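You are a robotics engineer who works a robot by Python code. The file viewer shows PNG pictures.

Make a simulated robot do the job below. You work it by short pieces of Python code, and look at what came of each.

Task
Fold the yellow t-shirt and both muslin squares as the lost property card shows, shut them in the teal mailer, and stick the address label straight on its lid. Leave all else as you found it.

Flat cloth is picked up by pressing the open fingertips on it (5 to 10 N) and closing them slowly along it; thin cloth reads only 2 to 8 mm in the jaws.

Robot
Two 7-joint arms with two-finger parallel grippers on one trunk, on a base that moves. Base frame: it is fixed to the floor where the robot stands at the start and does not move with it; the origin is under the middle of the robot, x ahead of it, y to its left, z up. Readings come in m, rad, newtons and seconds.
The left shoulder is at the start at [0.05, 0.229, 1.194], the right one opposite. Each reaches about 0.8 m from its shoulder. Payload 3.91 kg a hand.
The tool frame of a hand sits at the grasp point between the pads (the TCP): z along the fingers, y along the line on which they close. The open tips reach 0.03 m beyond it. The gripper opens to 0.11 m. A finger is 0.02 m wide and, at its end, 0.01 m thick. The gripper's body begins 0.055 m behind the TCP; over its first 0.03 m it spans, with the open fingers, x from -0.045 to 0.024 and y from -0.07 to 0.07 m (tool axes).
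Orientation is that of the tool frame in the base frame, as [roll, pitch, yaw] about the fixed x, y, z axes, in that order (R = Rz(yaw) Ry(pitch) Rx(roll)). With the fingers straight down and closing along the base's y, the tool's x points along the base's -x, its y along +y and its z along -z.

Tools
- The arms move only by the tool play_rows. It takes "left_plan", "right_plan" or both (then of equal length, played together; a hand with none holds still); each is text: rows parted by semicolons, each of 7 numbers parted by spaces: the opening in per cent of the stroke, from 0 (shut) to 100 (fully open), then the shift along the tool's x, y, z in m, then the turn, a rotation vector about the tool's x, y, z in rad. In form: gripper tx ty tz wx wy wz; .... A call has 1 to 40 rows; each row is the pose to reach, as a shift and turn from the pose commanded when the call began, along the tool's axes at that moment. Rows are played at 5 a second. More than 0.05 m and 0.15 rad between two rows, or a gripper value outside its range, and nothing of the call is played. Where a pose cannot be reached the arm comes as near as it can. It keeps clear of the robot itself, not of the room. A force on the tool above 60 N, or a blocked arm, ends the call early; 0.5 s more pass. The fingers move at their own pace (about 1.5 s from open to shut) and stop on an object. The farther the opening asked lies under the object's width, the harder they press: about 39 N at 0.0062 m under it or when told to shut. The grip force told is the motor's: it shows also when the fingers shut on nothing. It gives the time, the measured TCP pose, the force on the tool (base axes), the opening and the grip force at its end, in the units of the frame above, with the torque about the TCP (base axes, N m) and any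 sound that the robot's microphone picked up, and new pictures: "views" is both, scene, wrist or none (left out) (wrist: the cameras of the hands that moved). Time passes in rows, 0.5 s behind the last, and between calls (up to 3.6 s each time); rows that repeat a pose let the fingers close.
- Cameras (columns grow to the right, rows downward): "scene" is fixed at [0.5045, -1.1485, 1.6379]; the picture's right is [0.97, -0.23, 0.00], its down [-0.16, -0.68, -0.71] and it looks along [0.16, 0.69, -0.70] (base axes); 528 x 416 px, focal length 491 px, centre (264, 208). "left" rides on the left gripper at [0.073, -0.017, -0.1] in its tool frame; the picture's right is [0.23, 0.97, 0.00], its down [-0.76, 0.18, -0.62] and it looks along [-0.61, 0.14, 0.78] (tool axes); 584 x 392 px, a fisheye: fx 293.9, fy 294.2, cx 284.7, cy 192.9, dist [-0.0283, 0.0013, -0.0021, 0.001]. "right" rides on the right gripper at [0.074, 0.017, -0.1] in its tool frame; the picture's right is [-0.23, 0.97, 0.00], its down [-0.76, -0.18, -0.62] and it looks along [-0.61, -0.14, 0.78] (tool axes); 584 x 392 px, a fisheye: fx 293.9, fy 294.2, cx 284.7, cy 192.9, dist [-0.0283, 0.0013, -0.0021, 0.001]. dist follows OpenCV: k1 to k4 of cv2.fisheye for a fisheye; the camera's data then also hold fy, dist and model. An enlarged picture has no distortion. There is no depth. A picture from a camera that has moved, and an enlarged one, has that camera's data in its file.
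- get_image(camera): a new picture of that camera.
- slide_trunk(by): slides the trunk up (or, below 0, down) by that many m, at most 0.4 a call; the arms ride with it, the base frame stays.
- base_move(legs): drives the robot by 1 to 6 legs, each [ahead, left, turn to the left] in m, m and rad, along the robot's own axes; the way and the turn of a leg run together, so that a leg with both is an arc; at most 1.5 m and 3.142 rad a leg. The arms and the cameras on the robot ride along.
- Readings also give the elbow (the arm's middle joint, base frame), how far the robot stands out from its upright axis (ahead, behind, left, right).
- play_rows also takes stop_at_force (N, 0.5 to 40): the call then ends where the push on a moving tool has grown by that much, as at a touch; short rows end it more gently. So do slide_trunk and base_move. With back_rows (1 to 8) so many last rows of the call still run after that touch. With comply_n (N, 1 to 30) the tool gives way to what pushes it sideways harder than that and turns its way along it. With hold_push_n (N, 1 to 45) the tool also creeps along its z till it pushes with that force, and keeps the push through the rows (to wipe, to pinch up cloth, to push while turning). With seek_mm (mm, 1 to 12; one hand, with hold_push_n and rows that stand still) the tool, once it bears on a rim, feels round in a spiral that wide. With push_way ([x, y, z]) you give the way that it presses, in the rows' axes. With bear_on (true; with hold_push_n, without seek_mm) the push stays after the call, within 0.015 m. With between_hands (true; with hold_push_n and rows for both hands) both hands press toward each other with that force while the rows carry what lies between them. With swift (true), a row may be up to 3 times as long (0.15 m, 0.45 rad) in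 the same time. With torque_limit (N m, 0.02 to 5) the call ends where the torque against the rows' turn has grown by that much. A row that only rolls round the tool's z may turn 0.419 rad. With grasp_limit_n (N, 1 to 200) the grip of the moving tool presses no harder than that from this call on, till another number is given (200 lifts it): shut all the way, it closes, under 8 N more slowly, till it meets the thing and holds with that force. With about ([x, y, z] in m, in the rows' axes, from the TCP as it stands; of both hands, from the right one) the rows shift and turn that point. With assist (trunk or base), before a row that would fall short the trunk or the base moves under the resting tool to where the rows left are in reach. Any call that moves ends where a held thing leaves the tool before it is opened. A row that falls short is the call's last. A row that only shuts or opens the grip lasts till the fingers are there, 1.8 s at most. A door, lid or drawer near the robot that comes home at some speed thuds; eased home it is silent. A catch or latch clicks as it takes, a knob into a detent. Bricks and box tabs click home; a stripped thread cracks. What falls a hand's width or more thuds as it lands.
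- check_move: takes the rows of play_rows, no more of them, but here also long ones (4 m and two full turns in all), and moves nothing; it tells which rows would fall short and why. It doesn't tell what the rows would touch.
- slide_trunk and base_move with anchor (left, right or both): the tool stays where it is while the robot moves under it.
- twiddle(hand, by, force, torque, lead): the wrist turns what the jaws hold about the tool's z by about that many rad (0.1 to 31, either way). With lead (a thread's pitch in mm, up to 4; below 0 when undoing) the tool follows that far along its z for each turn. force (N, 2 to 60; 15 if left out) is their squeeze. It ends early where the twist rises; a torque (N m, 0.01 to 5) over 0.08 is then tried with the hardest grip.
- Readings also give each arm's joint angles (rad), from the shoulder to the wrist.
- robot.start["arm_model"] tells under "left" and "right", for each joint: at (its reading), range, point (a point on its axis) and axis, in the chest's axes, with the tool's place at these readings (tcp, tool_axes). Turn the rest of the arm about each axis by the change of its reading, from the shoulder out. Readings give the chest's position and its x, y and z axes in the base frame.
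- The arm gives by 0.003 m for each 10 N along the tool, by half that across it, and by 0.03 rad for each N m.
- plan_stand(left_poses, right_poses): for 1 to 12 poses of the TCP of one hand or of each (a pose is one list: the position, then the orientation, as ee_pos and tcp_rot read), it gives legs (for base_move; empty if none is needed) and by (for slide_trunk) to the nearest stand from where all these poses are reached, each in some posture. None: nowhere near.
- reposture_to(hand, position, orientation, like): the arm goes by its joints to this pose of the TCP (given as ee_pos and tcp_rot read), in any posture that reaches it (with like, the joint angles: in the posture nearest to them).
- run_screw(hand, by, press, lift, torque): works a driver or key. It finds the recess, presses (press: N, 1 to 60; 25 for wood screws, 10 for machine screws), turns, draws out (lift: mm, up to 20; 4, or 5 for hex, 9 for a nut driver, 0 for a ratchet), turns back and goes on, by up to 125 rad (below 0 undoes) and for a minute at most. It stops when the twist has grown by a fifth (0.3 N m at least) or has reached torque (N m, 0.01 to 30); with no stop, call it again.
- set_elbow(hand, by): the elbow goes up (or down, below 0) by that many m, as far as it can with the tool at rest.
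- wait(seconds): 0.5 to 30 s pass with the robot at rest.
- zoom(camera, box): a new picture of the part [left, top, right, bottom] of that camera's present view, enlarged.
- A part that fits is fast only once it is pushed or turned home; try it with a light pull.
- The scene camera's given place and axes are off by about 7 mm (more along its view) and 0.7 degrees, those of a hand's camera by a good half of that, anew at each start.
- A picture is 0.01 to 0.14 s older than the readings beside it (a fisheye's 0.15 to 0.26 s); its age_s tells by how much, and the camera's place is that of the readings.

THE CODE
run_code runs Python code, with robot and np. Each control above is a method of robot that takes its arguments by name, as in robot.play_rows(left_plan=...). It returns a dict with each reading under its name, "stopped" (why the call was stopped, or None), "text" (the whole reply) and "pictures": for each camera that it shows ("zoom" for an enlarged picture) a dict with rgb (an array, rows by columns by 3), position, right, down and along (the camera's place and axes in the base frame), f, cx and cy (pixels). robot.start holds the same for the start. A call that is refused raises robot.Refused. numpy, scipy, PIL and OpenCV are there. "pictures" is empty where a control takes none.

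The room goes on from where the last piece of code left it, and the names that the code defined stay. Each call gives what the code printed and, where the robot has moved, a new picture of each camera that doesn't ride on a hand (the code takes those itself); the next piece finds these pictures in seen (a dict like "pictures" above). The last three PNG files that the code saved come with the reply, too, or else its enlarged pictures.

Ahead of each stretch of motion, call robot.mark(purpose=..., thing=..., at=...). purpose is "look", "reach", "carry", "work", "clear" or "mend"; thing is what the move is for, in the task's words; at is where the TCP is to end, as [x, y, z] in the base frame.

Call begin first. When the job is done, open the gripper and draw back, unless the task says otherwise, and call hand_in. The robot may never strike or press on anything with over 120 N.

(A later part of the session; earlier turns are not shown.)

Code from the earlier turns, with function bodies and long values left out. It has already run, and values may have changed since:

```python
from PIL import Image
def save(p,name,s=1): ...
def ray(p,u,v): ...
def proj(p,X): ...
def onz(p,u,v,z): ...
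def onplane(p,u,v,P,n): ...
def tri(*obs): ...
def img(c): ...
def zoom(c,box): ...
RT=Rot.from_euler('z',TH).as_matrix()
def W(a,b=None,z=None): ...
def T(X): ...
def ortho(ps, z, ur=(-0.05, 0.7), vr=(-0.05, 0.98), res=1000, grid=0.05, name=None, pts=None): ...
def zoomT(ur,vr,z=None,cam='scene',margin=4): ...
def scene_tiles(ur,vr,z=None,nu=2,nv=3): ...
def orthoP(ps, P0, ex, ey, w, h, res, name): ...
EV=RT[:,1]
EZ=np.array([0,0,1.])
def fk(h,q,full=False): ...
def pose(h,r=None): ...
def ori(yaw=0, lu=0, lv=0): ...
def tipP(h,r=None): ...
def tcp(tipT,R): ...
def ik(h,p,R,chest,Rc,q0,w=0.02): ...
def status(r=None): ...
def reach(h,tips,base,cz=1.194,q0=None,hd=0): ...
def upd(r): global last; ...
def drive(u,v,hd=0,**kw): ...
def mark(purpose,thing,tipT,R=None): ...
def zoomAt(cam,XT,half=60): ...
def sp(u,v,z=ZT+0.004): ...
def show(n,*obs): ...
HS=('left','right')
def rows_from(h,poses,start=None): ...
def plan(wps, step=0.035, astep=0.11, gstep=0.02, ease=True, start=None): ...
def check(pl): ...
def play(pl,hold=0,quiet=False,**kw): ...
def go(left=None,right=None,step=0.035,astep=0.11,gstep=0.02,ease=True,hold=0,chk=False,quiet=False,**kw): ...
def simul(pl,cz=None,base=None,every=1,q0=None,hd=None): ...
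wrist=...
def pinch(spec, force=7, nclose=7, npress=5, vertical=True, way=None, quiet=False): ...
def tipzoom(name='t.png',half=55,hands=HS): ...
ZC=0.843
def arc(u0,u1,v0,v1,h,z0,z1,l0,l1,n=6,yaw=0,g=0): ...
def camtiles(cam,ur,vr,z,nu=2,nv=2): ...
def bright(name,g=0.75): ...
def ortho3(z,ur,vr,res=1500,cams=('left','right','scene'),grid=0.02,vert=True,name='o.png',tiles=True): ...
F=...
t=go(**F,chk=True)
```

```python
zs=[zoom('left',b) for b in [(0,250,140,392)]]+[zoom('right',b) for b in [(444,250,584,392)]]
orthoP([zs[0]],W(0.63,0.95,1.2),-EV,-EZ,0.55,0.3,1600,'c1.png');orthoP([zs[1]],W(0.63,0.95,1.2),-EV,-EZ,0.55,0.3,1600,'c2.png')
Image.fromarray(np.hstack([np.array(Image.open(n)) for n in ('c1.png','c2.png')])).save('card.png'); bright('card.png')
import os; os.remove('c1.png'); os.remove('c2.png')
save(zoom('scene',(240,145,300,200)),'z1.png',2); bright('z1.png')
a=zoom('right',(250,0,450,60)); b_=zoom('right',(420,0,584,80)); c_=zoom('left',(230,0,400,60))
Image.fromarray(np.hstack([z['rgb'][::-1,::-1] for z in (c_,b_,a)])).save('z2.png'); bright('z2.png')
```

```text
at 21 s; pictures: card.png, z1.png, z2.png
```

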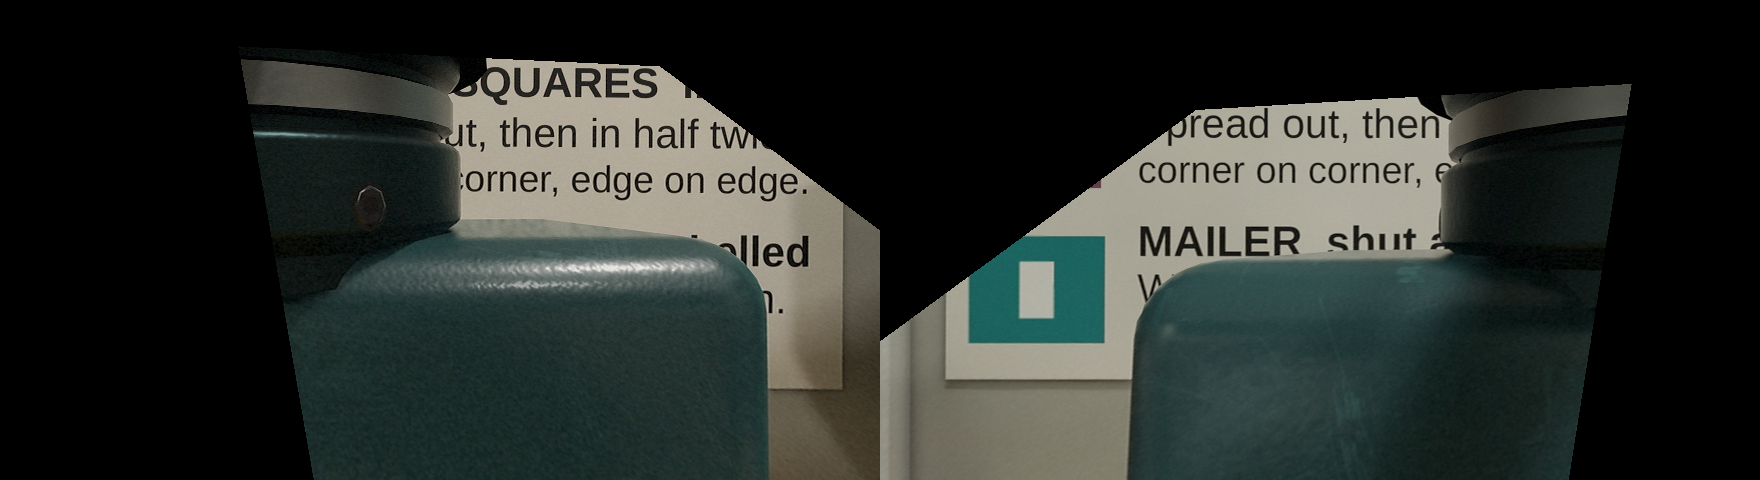

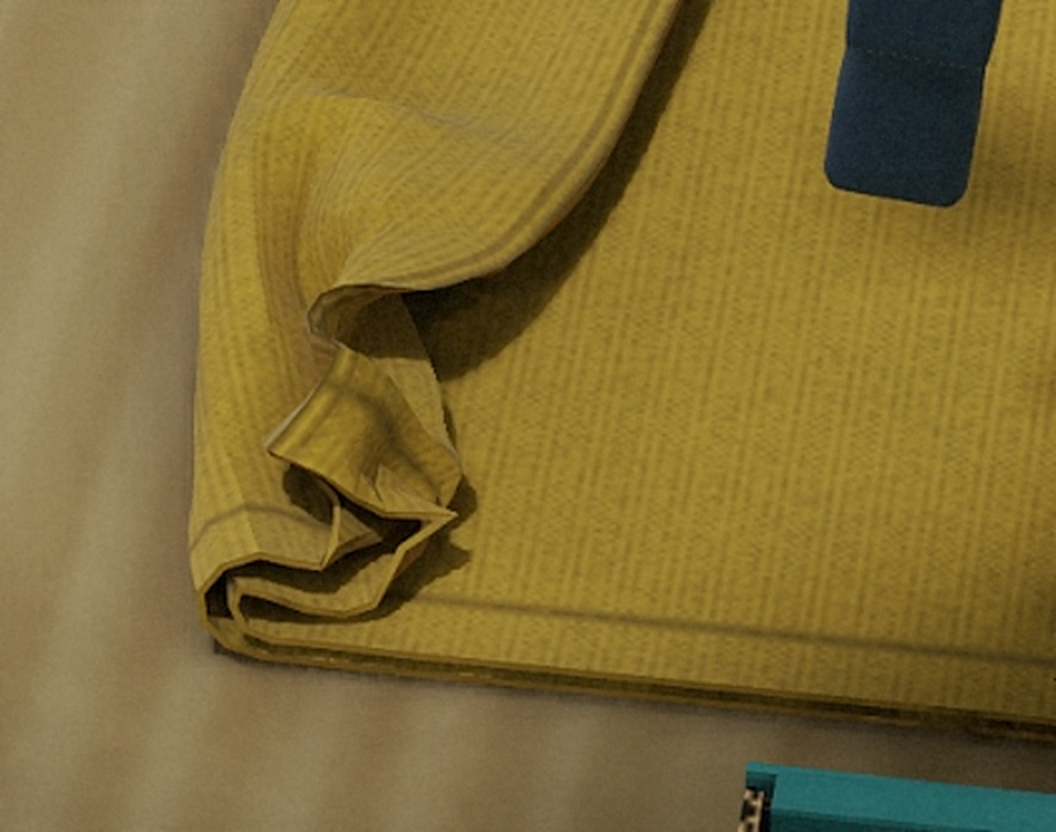

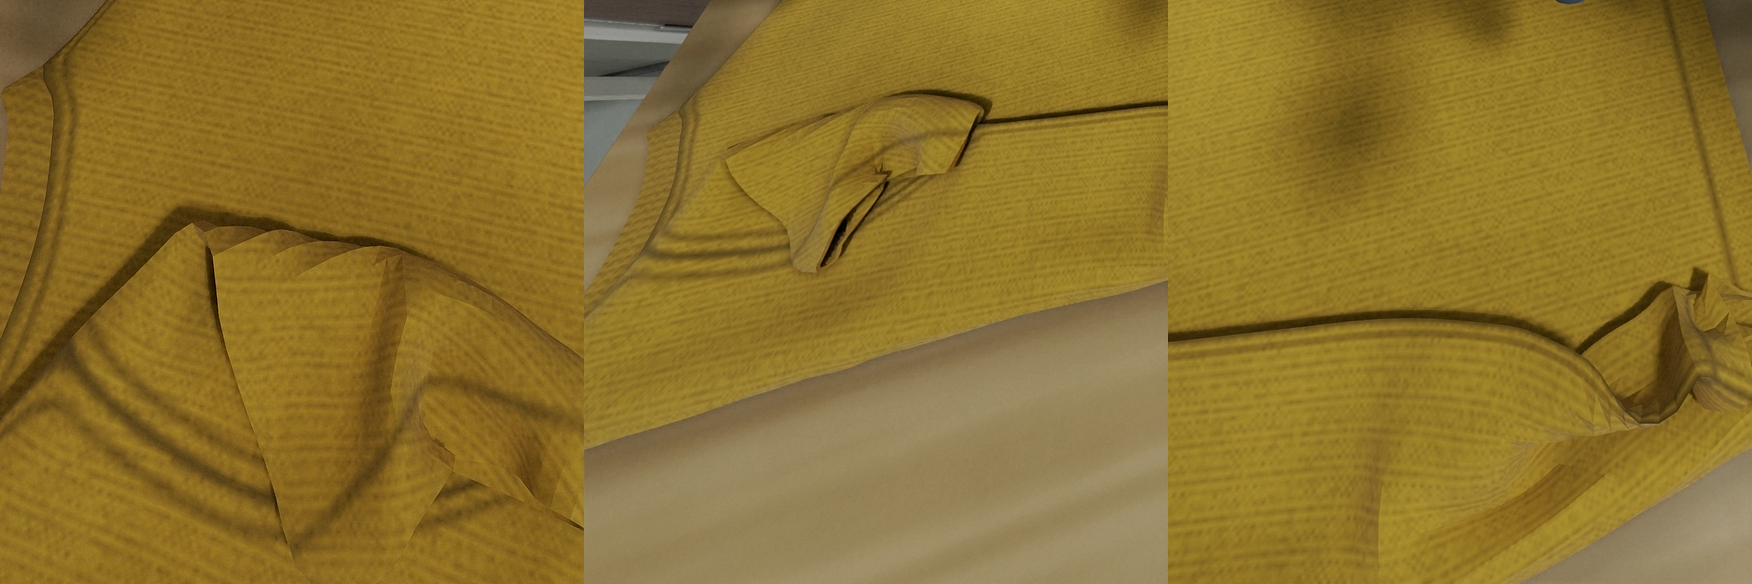

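```python
Rb=ori(0,-10)
F=dict(left=[((0.235,0.757,0.905),ori(0,-5),0.028),((0.200,0.755,0.866),Rb,0.028),((0.215,0.755,0.853),Rb,0.028),((0.28,0.755,0.851),Rb,0.028),((0.345,0.757,0.848),Rb,0.028),((0.365,0.765,0.92),ori(0,-5),0.04)],
       right=[((0.215,0.535,0.905),ori(0,-5),0.012),((0.178,0.538,0.866),Rb,0.012),((0.198,0.534,0.853),Rb,0.012),((0.238,0.52,0.850),Rb,0.012),((0.28,0.505,0.848),Rb,0.012),((0.31,0.51,0.92),ori(0,-5),0.04)],step=[0.035,0.025,0.012,0.014,0.016,0.03])
t=go(**F,chk=True)
if 'short' not in t:
    mark('mend','yellow t-shirt',(0.345,0.757,0.848),Rb)
    go(**F)
    ortho3(0.842,(0.13,0.52),(0.46,0.9),res=1400,vert=False)
    wrist(); save(zoom('scene',(220,80,380,220)),'z1.png',2)
```

```text
20 rows: every row is in reach
left joints allow a turn about the tool's z of: [0.698, -5.236]
right joints allow a turn about the tool's z of: [5.061, -0.873]
left tip [0.3642 0.7653 0.9202] z [ 0.1 -0.  -1. ] x [-1.  -0.  -0.1] gap 0.0409 grip 0.1 F [-0.1 -0.1 -0.1] 
    q [ 1.53  0.41 -1.84  1.3  -1.61  1.22 -2.23] elb [0.145 0.975 1.225]
right tip [0.31   0.5096 0.9197] z [ 0.09  0.   -1.  ] x [-1.    0.   -0.09] gap 0.0395 grip 0.1 F [ 0.1 -0.1 -0.1] 
    q [ 1.7   0.47 -2.09  1.57 -1.53  1.06 -2.05] elb [0.137 0.286 1.27 ]
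base [-0.1974  0.6372] 0.2 chest z 1.2421 t 25.3 stopped None
at 25 s; pictures: scene, o.png, w.png, z1.png
```

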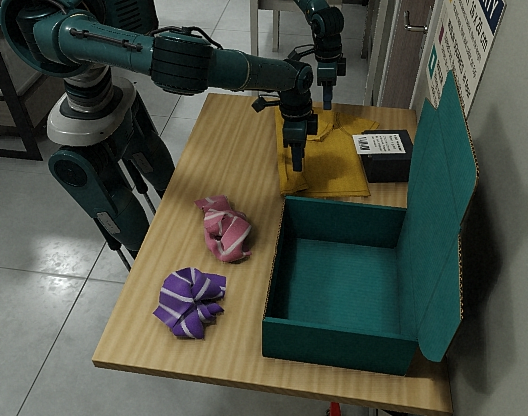

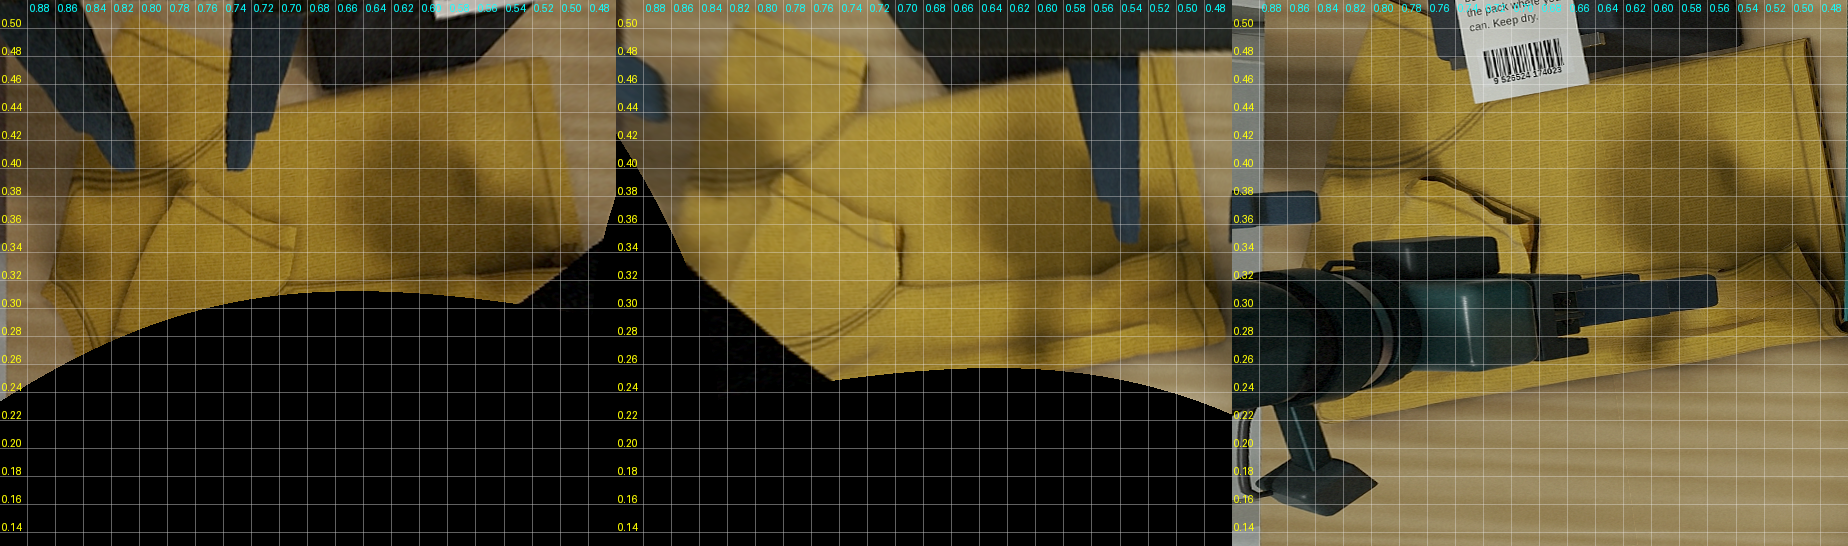

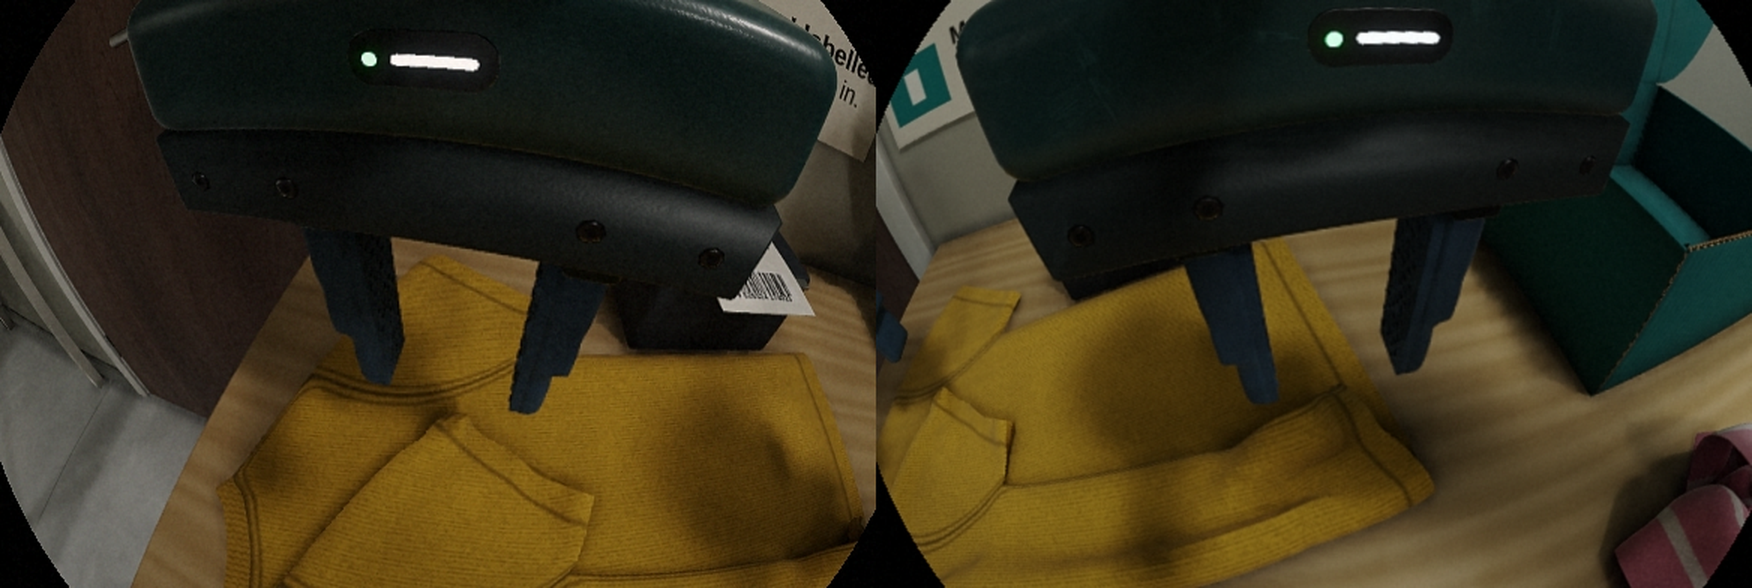

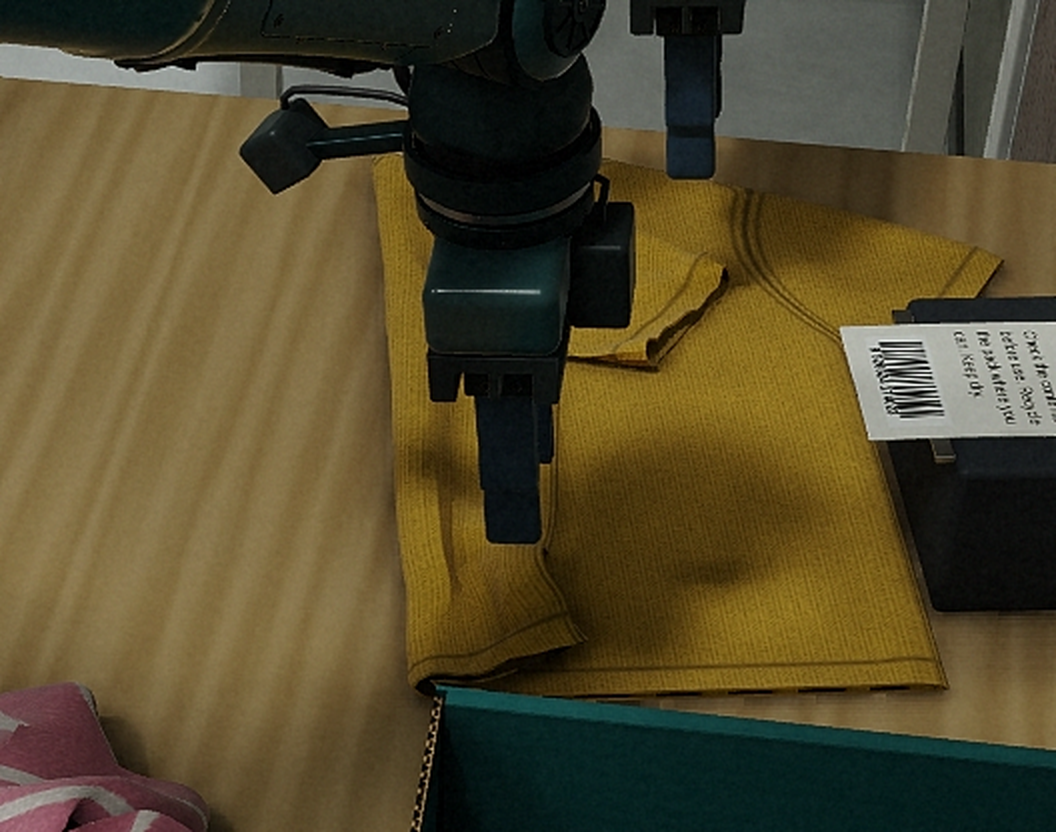

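```python
def rigid(P1,P2,Q1,Q2):
    P1,P2,Q1,Q2=map(np.array,(P1,P2,Q1,Q2)); a=np.arctan2(*(Q2-Q1)[::-1])-np.arctan2(*(P2-P1)[::-1])
    M=np.array([[np.cos(a),-np.sin(a)],[np.sin(a),np.cos(a)]])
    return (lambda x:(Q1+Q2)/2+M@(np.array(x)-(P1+P2)/2)),np.degrees(a)
f,a=rigid((0.21,0.84),(0.272,0.475),(0.11,0.852),(0.11,0.482)); print(a)
cl=(0.25,0.775); cr=(0.29,0.545); print(f(cl),f(cr))
R10=ori(-a)
F=dict(left=[((0.27,0.773,0.895),R10,0.06),((*cl,0.857),R10,0.06)],right=[((0.294,0.54,0.895),R10,0.06),((*cr,0.857),R10,0.06)],step=[0.035,0.02])
mark('mend','yellow t-shirt',(*f(cl),0.847))
go(**F,quiet=True)
pl=plan(dict(left=[((*f(cl),0.857),ori(0),0.06)],right=[((*f(cr),0.857),ori(0),0.06)]),step=0.016)
for h in HS: pl[h]=[(*pose(h),0.06)]*6+pl[h]
play(pl,hold_push_n=4)
ortho3(0.842,(0.07,0.45),(0.46,0.9),res=1400,vert=False)
```

```text
-9.640416863846134
[0.1385 0.7813] [0.1395 0.5479]
left joints allow a turn about the tool's z of: [1.571, -4.887]
right joints allow a turn about the tool's z of: [4.712, -1.571]
left tip [0.1397 0.7811 0.8448] z [ 0. -0. -1.] x [-1. -0. -0.] gap 0.0602 grip 0.1 F [ 1.6 -0.2  4.1] 
    q [ 1.42  0.68 -2.05  2.06 -1.98  1.14 -1.64] elb [0.102 1.049 1.198]
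right tip [0.1395 0.5479 0.8462] z [-0.  0. -1.] x [-1. -0.  0.] gap 0.0595 grip 0.0 F [1.2 0.2 4.9] 
    q [ 1.56  0.43 -2.19  2.   -1.87  1.01 -1.49] elb [0.142 0.295 1.229]
base [-0.1974  0.6371] 0.2 chest z 1.2451 t 31.3 stopped None
at 31 s; pictures: scene, o.png
```

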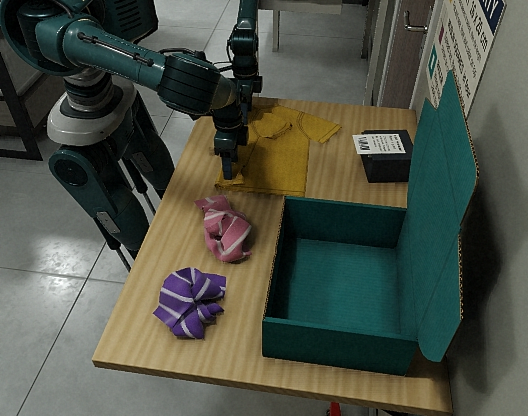

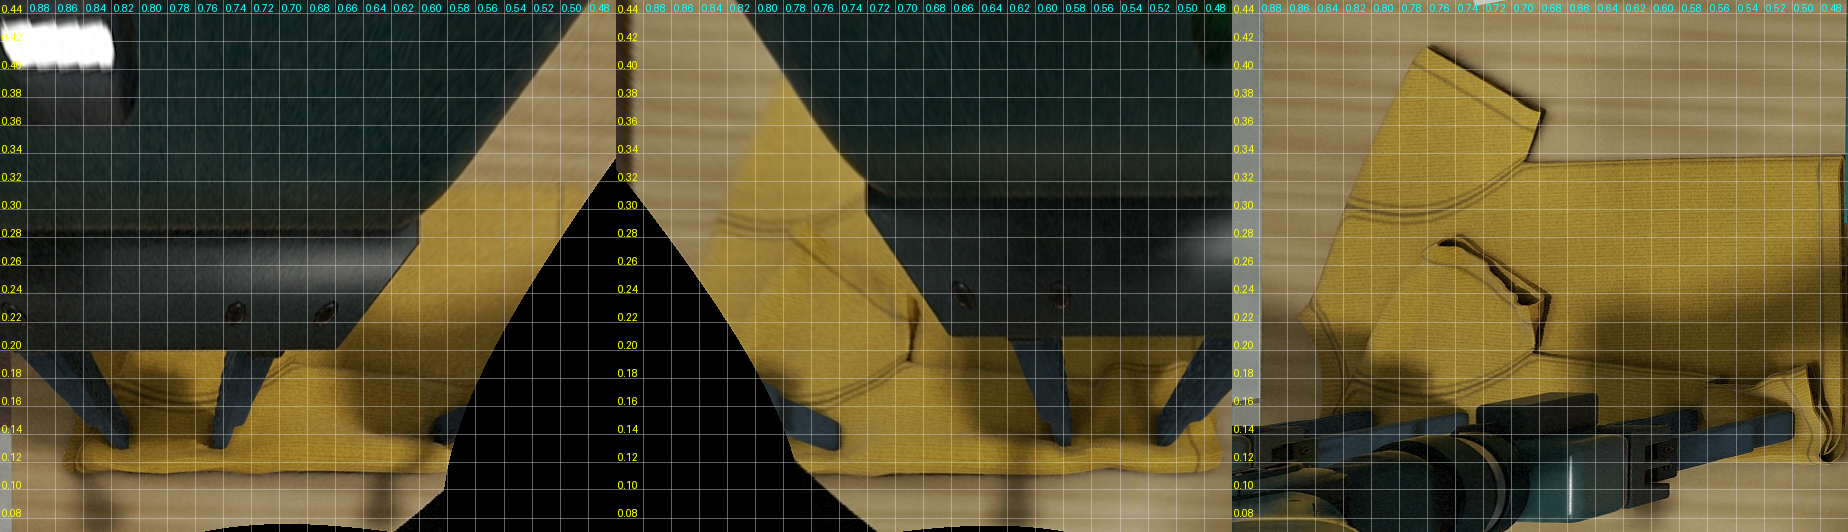

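```python
F=dict(left=[((0.15,0.78,0.885),ori(5),0.055),((0.27,0.765,0.915),ori(35),0.04),((0.377,0.752,0.875),ori(61),0.03)],
       right=[((0.148,0.545,0.885),ori(-7),0.055),((0.235,0.52,0.915),ori(-50),0.04),((0.313,0.503,0.875),ori(-90),0.028)],step=0.035,astep=0.13)
t=go(**F,chk=True)
if 'short' not in t:
    mark('reach','yellow t-shirt',(0.377,0.752,0.875),ori(61))
    go(**F)
    ortho3(0.840,(0.07,0.45),(0.44,0.9),res=1400,vert=False)
    wrist(); save(zoom('scene',(200,80,360,220)),'z1.png',2)
```

```text
14 rows: every row is in reach
left joints allow a turn about the tool's z of: [1.571, -4.363]
right joints allow a turn about the tool's z of: [3.665, -2.269]
left tip [0.3766 0.7522 0.8719] z [-0.  0. -1.] x [-0.48 -0.87  0.  ] gap 0.0294 grip 0.0 F [0.  0.  0.1] 
    q [ 1.4   0.26 -1.8   0.98 -1.56  1.25 -1.34] elb [0.153 0.928 1.187]
right tip [0.3127 0.5036 0.8742] z [-0.  0. -1.] x [ 0.  1. -0.] gap 0.0276 grip 0.0 F [ 0.1 -0.2  0.2] 
    q [ 1.54  0.44 -2.02  1.4  -1.52  1.12 -0.61] elb [0.142 0.295 1.225]
base [-0.1974  0.6372] 0.2 chest z 1.243 t 34.8 stopped None
at 35 s; pictures: scene, o.png, w.png, z1.png
```

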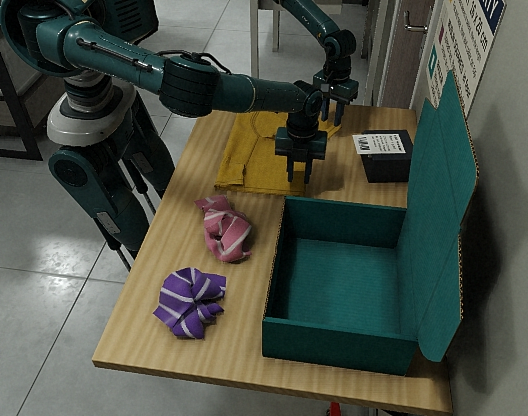

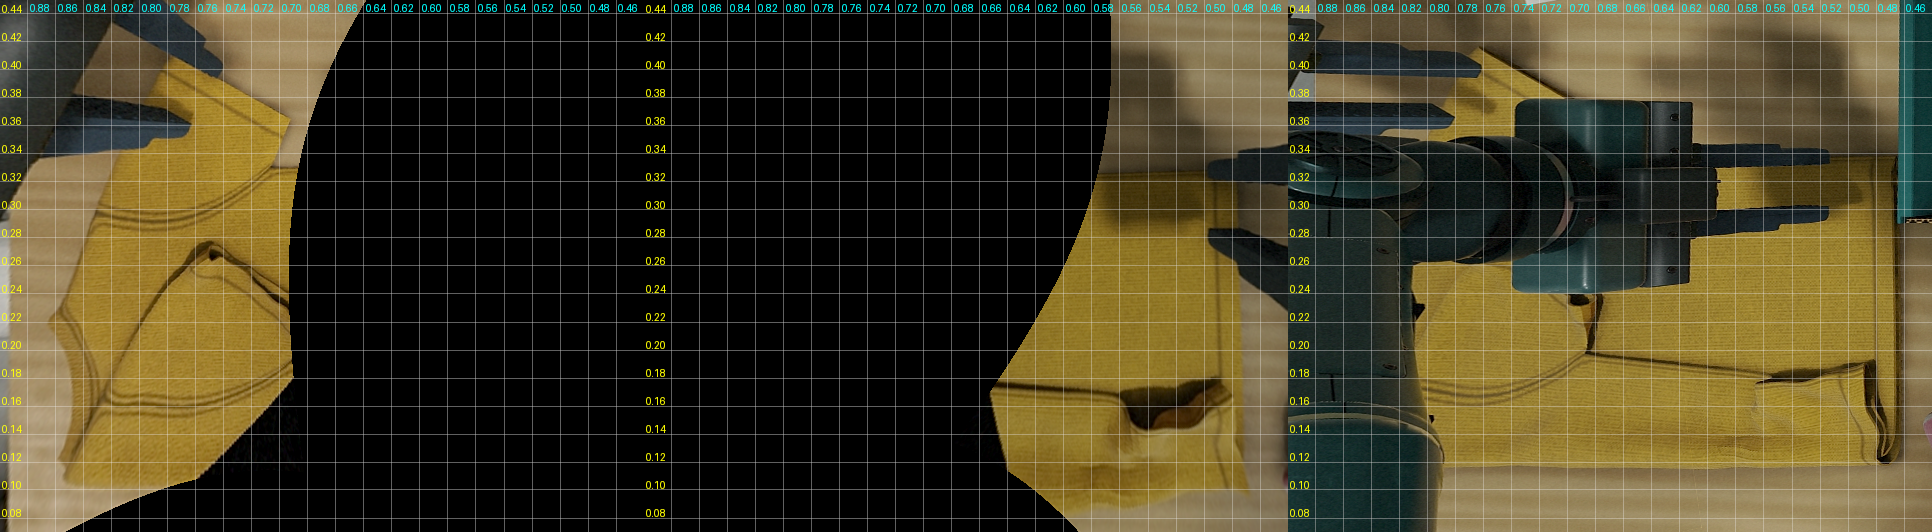

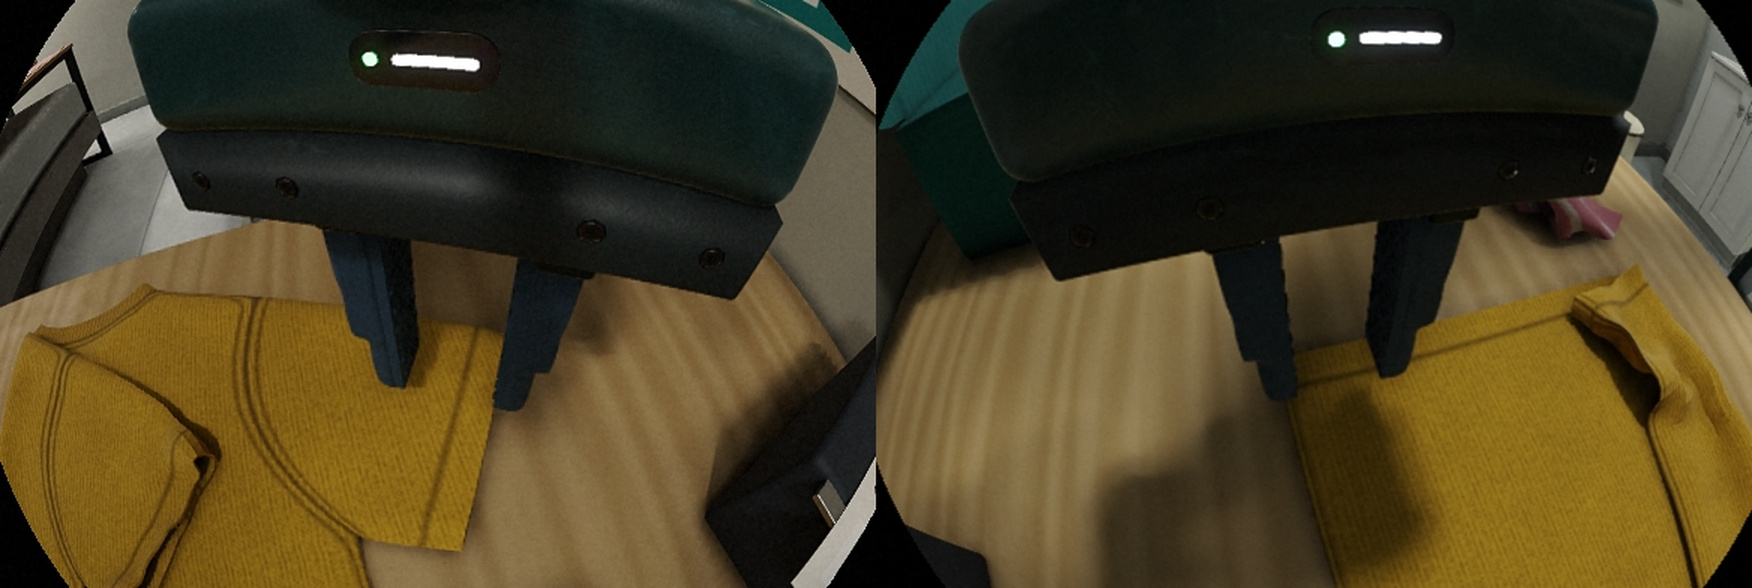

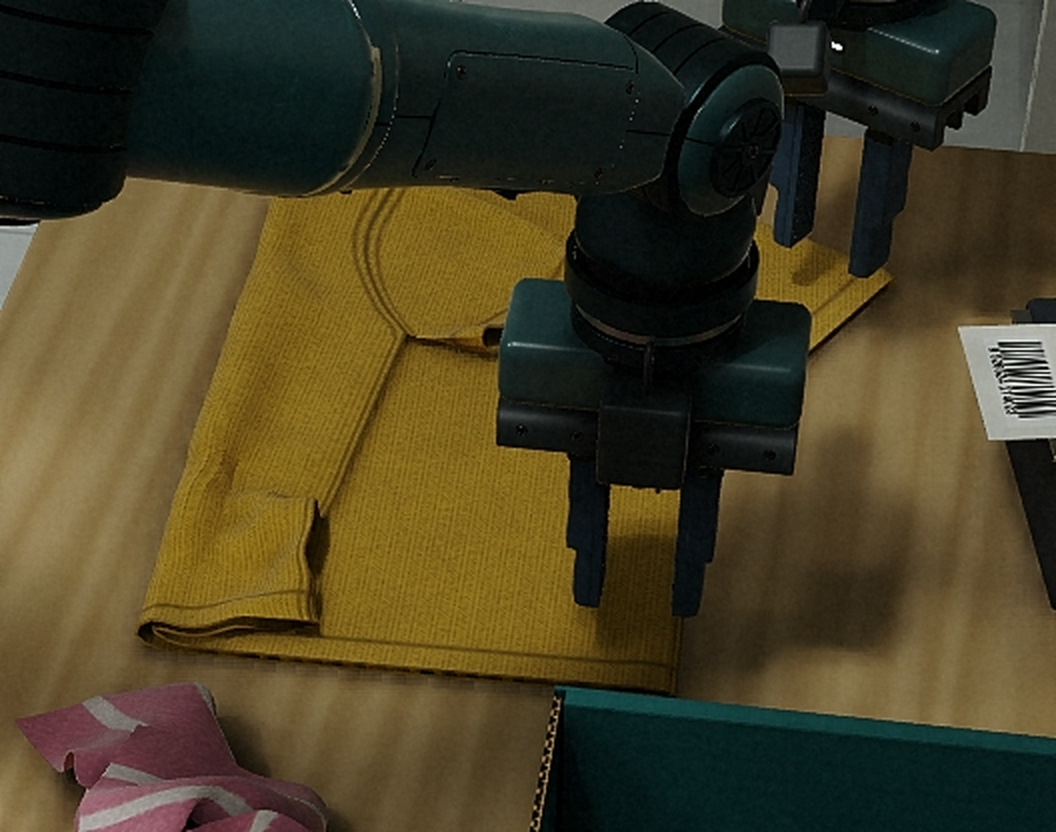

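```python
mark('work','yellow t-shirt',(0.363,0.758,0.842),ori(61))
go(left=[((0.374,0.752,0.850),ori(61),0.03)],right=[((0.3095,0.498,0.850),ori(-90),0.028)],step=0.015,quiet=True)
r=pinch({'left':((0,0,0),(-0.011,0.006,0)),'right':((0,0,0),(-0.011,0,0))},npress=5,nclose=6)
tipzoom(half=70); save(zoom('scene',(200,80,360,220)),'z1.png',2)
```

```text
left joints allow a turn about the tool's z of: [1.571, -4.189]
right joints allow a turn about the tool's z of: [3.491, -2.269]
left tip [0.3644 0.756  0.8425] z [ 0. -0. -1.] x [-0.49 -0.87  0.  ] gap 0.0046 grip 8.1 F [ 1.5 -1.   6.8] 
    q [ 1.35  0.28 -1.82  1.01 -1.59  1.19 -1.31] elb [0.148 0.935 1.172]
right tip [0.3004 0.4983 0.8449] z [ 0.01 -0.   -1.  ] x [0. 1. 0.] gap 0.0038 grip 24.9 F [ 2.3 -0.3  6.9] 
    q [ 1.49  0.45 -2.04  1.43 -1.58  1.05 -0.57] elb [0.138 0.29  1.211]
base [-0.1974  0.6372] 0.2 chest z 1.2429 t 38.4 stopped None
at 38 s; pictures: scene, t.png, z1.png
```

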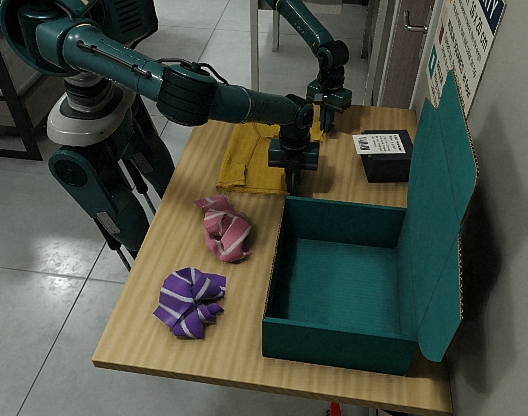

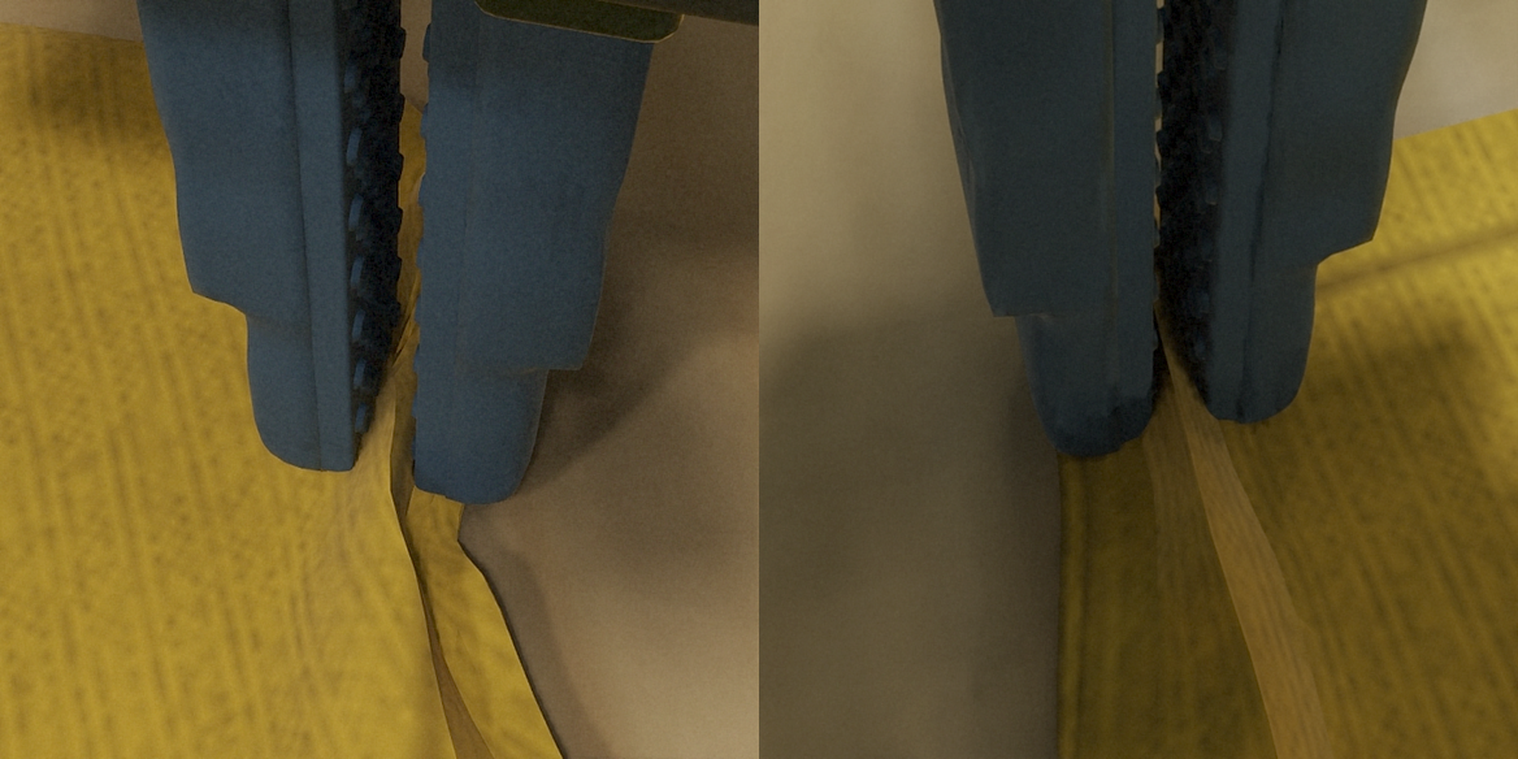

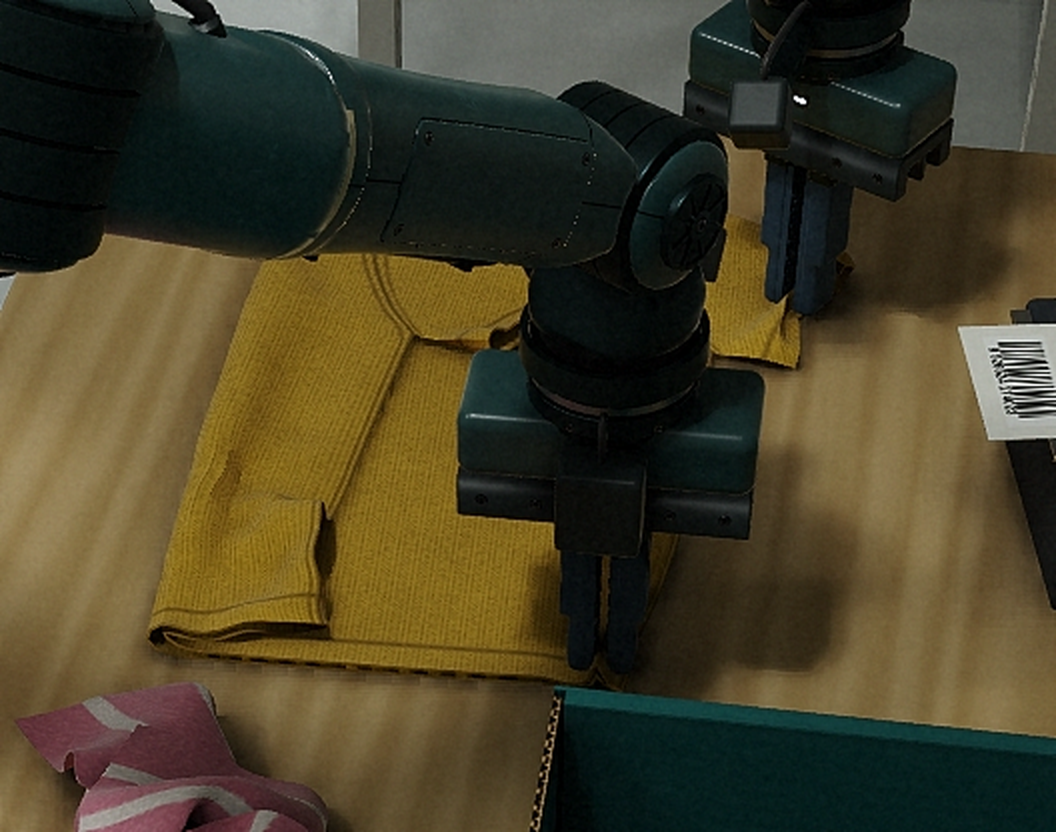

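```python
F=dict(left=[((0.352,0.756,0.880),ori(66,-7,0),0),((0.320,0.756,0.910),ori(75,-15,0),0),((0.277,0.756,0.922),ori(85,-23,-3),0),((0.235,0.756,0.908),ori(95,-31,-7),0),((0.200,0.756,0.870),ori(105,-37,-10),0)],
       right=[((0.297,0.498,0.855),ori(-90,-8),0),((0.289,0.498,0.864),ori(-90,-17),0),((0.278,0.498,0.869),ori(-90,-26),0),((0.266,0.498,0.868),ori(-90,-35),0),((0.256,0.498,0.863),ori(-90,-42),0)],step=0.018,astep=0.08)
t=go(**F,chk=True)
if 'short' not in t:
    mark('work','yellow t-shirt',(0.200,0.756,0.870),ori(105,-37,-10))
    go(**F)
    ortho3(0.845,(0.07,0.37),(0.44,0.9),res=1400,vert=False)
    wrist(); save(zoom('scene',(200,80,360,220)),'z1.png',2)
```

```text
15 rows: every row is in reach
left joints allow a turn about the tool's z of: [4.014, -2.618]
right joints allow a turn about the tool's z of: [2.443, -3.665]
left tip [0.1976 0.758  0.8666] z [ 0.59  0.17 -0.79] x [ 0.26 -0.96 -0.01] gap 0.0042 grip 5.8 F [-0.3 -0.8 -0.4] 
    q [ 1.26  0.48 -2.05  2.13 -2.73  1.6   0.61] elb [0.12  0.996 1.15 ]
right tip [0.2541 0.4973 0.8596] z [ 0.66  0.   -0.75] x [-0.  1.  0.] gap 0.0038 grip 24.6 F [ 0.8 -0.1  0.6] 
    q [ 1.49  0.55 -2.32  2.06 -2.86  1.19  0.54] elb [0.124 0.261 1.21 ]
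base [-0.1974  0.6372] 0.2 chest z 1.2448 t 41.9 stopped None
at 42 s; pictures: scene, o.png, w.png, z1.png
```

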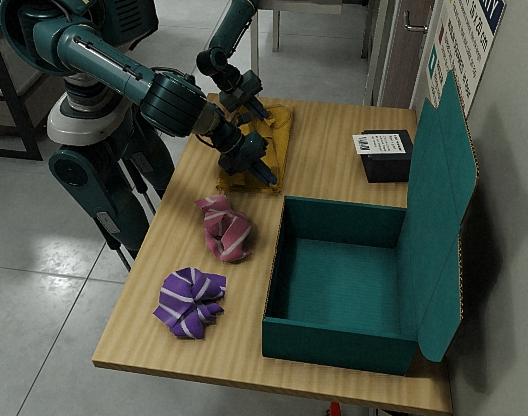

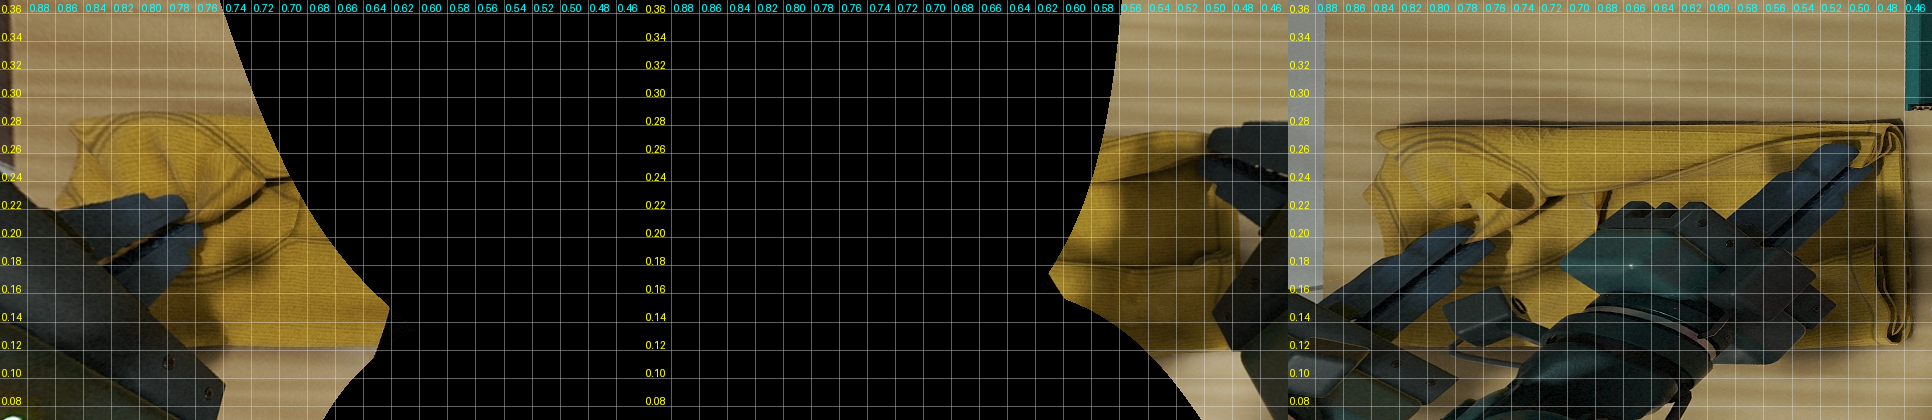

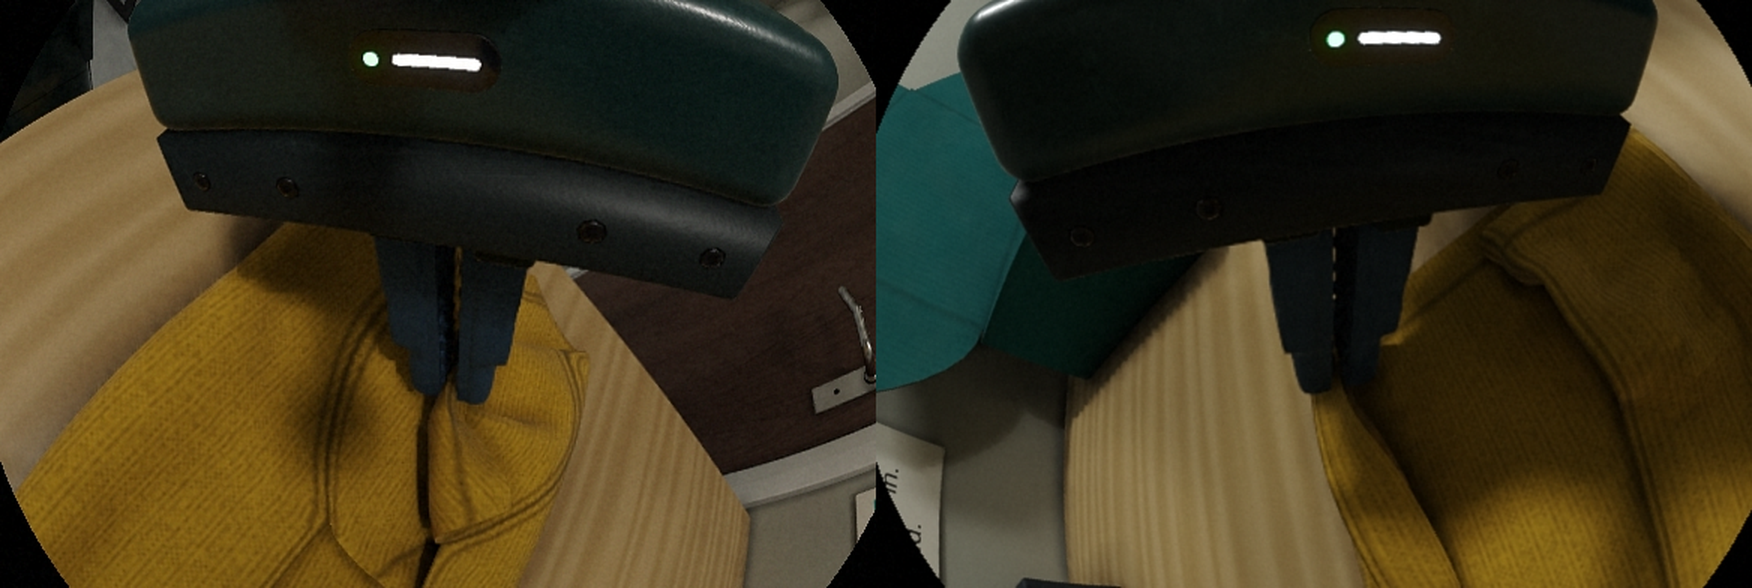

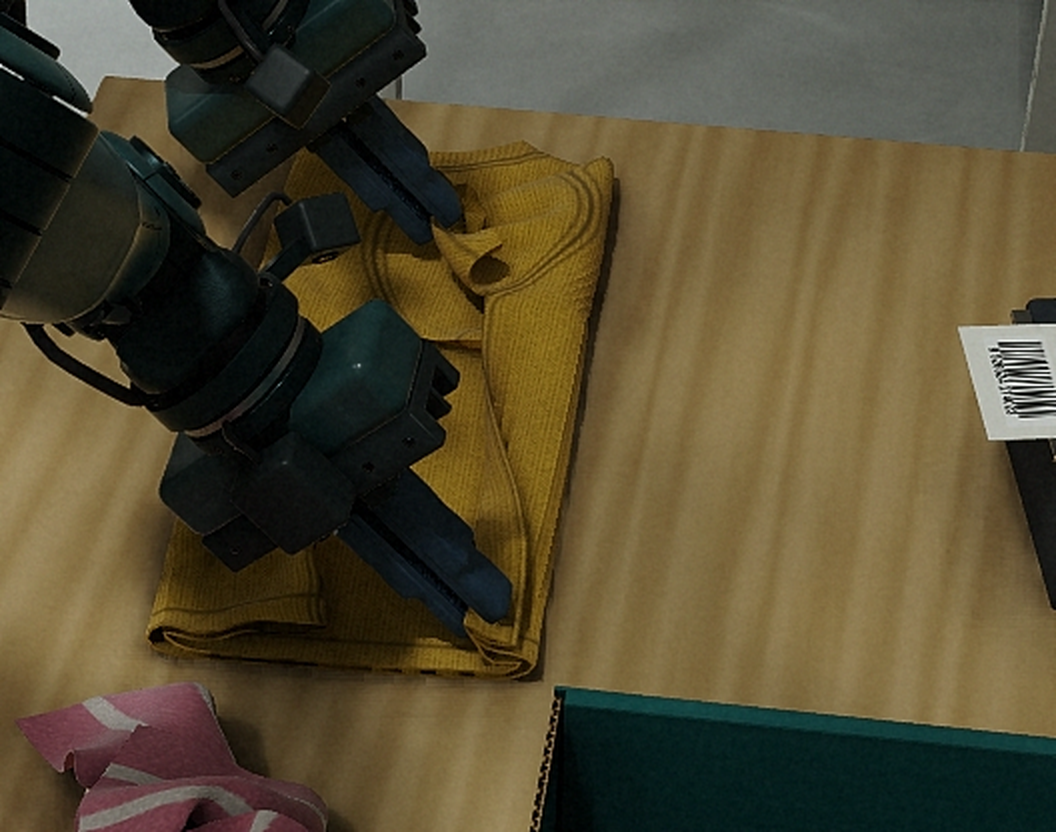

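```python
def ydir(h,toward):
    y=RT.T@pose(h)[1][:,1]; return y if y@np.array(toward)>0 else -y
yl=ydir('left',(0,0,1)); yr=ydir('right',(0,0,1)); tl=tipP('left'); tr=tipP('right')
F=dict(left=[(tl+yl*0.004,None,0.013),(tl+yl*0.004,None,0.013),(tl+yl*0.004+[-0.04,-0.008,0.003],None,0.013),(tl+[-0.035,0.0,0.06],ori(100,-20,-3),0.025)],
       right=[(tr+yr*0.004,None,0.013),(tr+yr*0.004,None,0.013),(tr+yr*0.004+[-0.04,0,0.003],None,0.013),(tr+[-0.06,0,0.06],ori(-80,-25),0.025)],step=[0.01,0.01,0.01,0.02],gstep=0.004,astep=0.1)
t=go(**F,chk=True)
if 'short' not in t:
    mark('clear','yellow t-shirt',tl+[-0.035,0.0,0.06],ori(100,-20,-3))
    go(**F)
    ortho3(0.845,(0.07,0.37),(0.44,0.9),res=1400,vert=False)
    wrist(); save(zoom('scene',(200,80,360,220)),'z1.png',2)
```

```text
13 rows: every row is in reach
left joints allow a turn about the tool's z of: [3.84, -3.316]
right joints allow a turn about the tool's z of: [3.84, -3.316]
left tip [0.1639 0.758  0.9268] z [ 0.34  0.05 -0.94] x [ 0.17 -0.99  0.01] gap 0.0262 grip 0.2 F [-0.2 -0.4 -0.5] 
    q [ 1.42  0.65 -1.87  2.3  -2.26  1.47  0.36] elb [0.109 1.04  1.2  ]
right tip [0.1945 0.4975 0.9197] z [ 0.42 -0.   -0.91] x [-0.16  0.98 -0.07] gap 0.0262 grip 0.0 F [ 0.3 -0.1  0.1] 
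    q [ 1.77  0.6  -2.29  2.28 -2.34  1.12  0.19] elb [0.115 0.246 1.283]
base [-0.1974  0.6372] 0.2 chest z 1.244 t 54.8 stopped None
at 55 s; pictures: scene, o.png, w.png, z1.png
```

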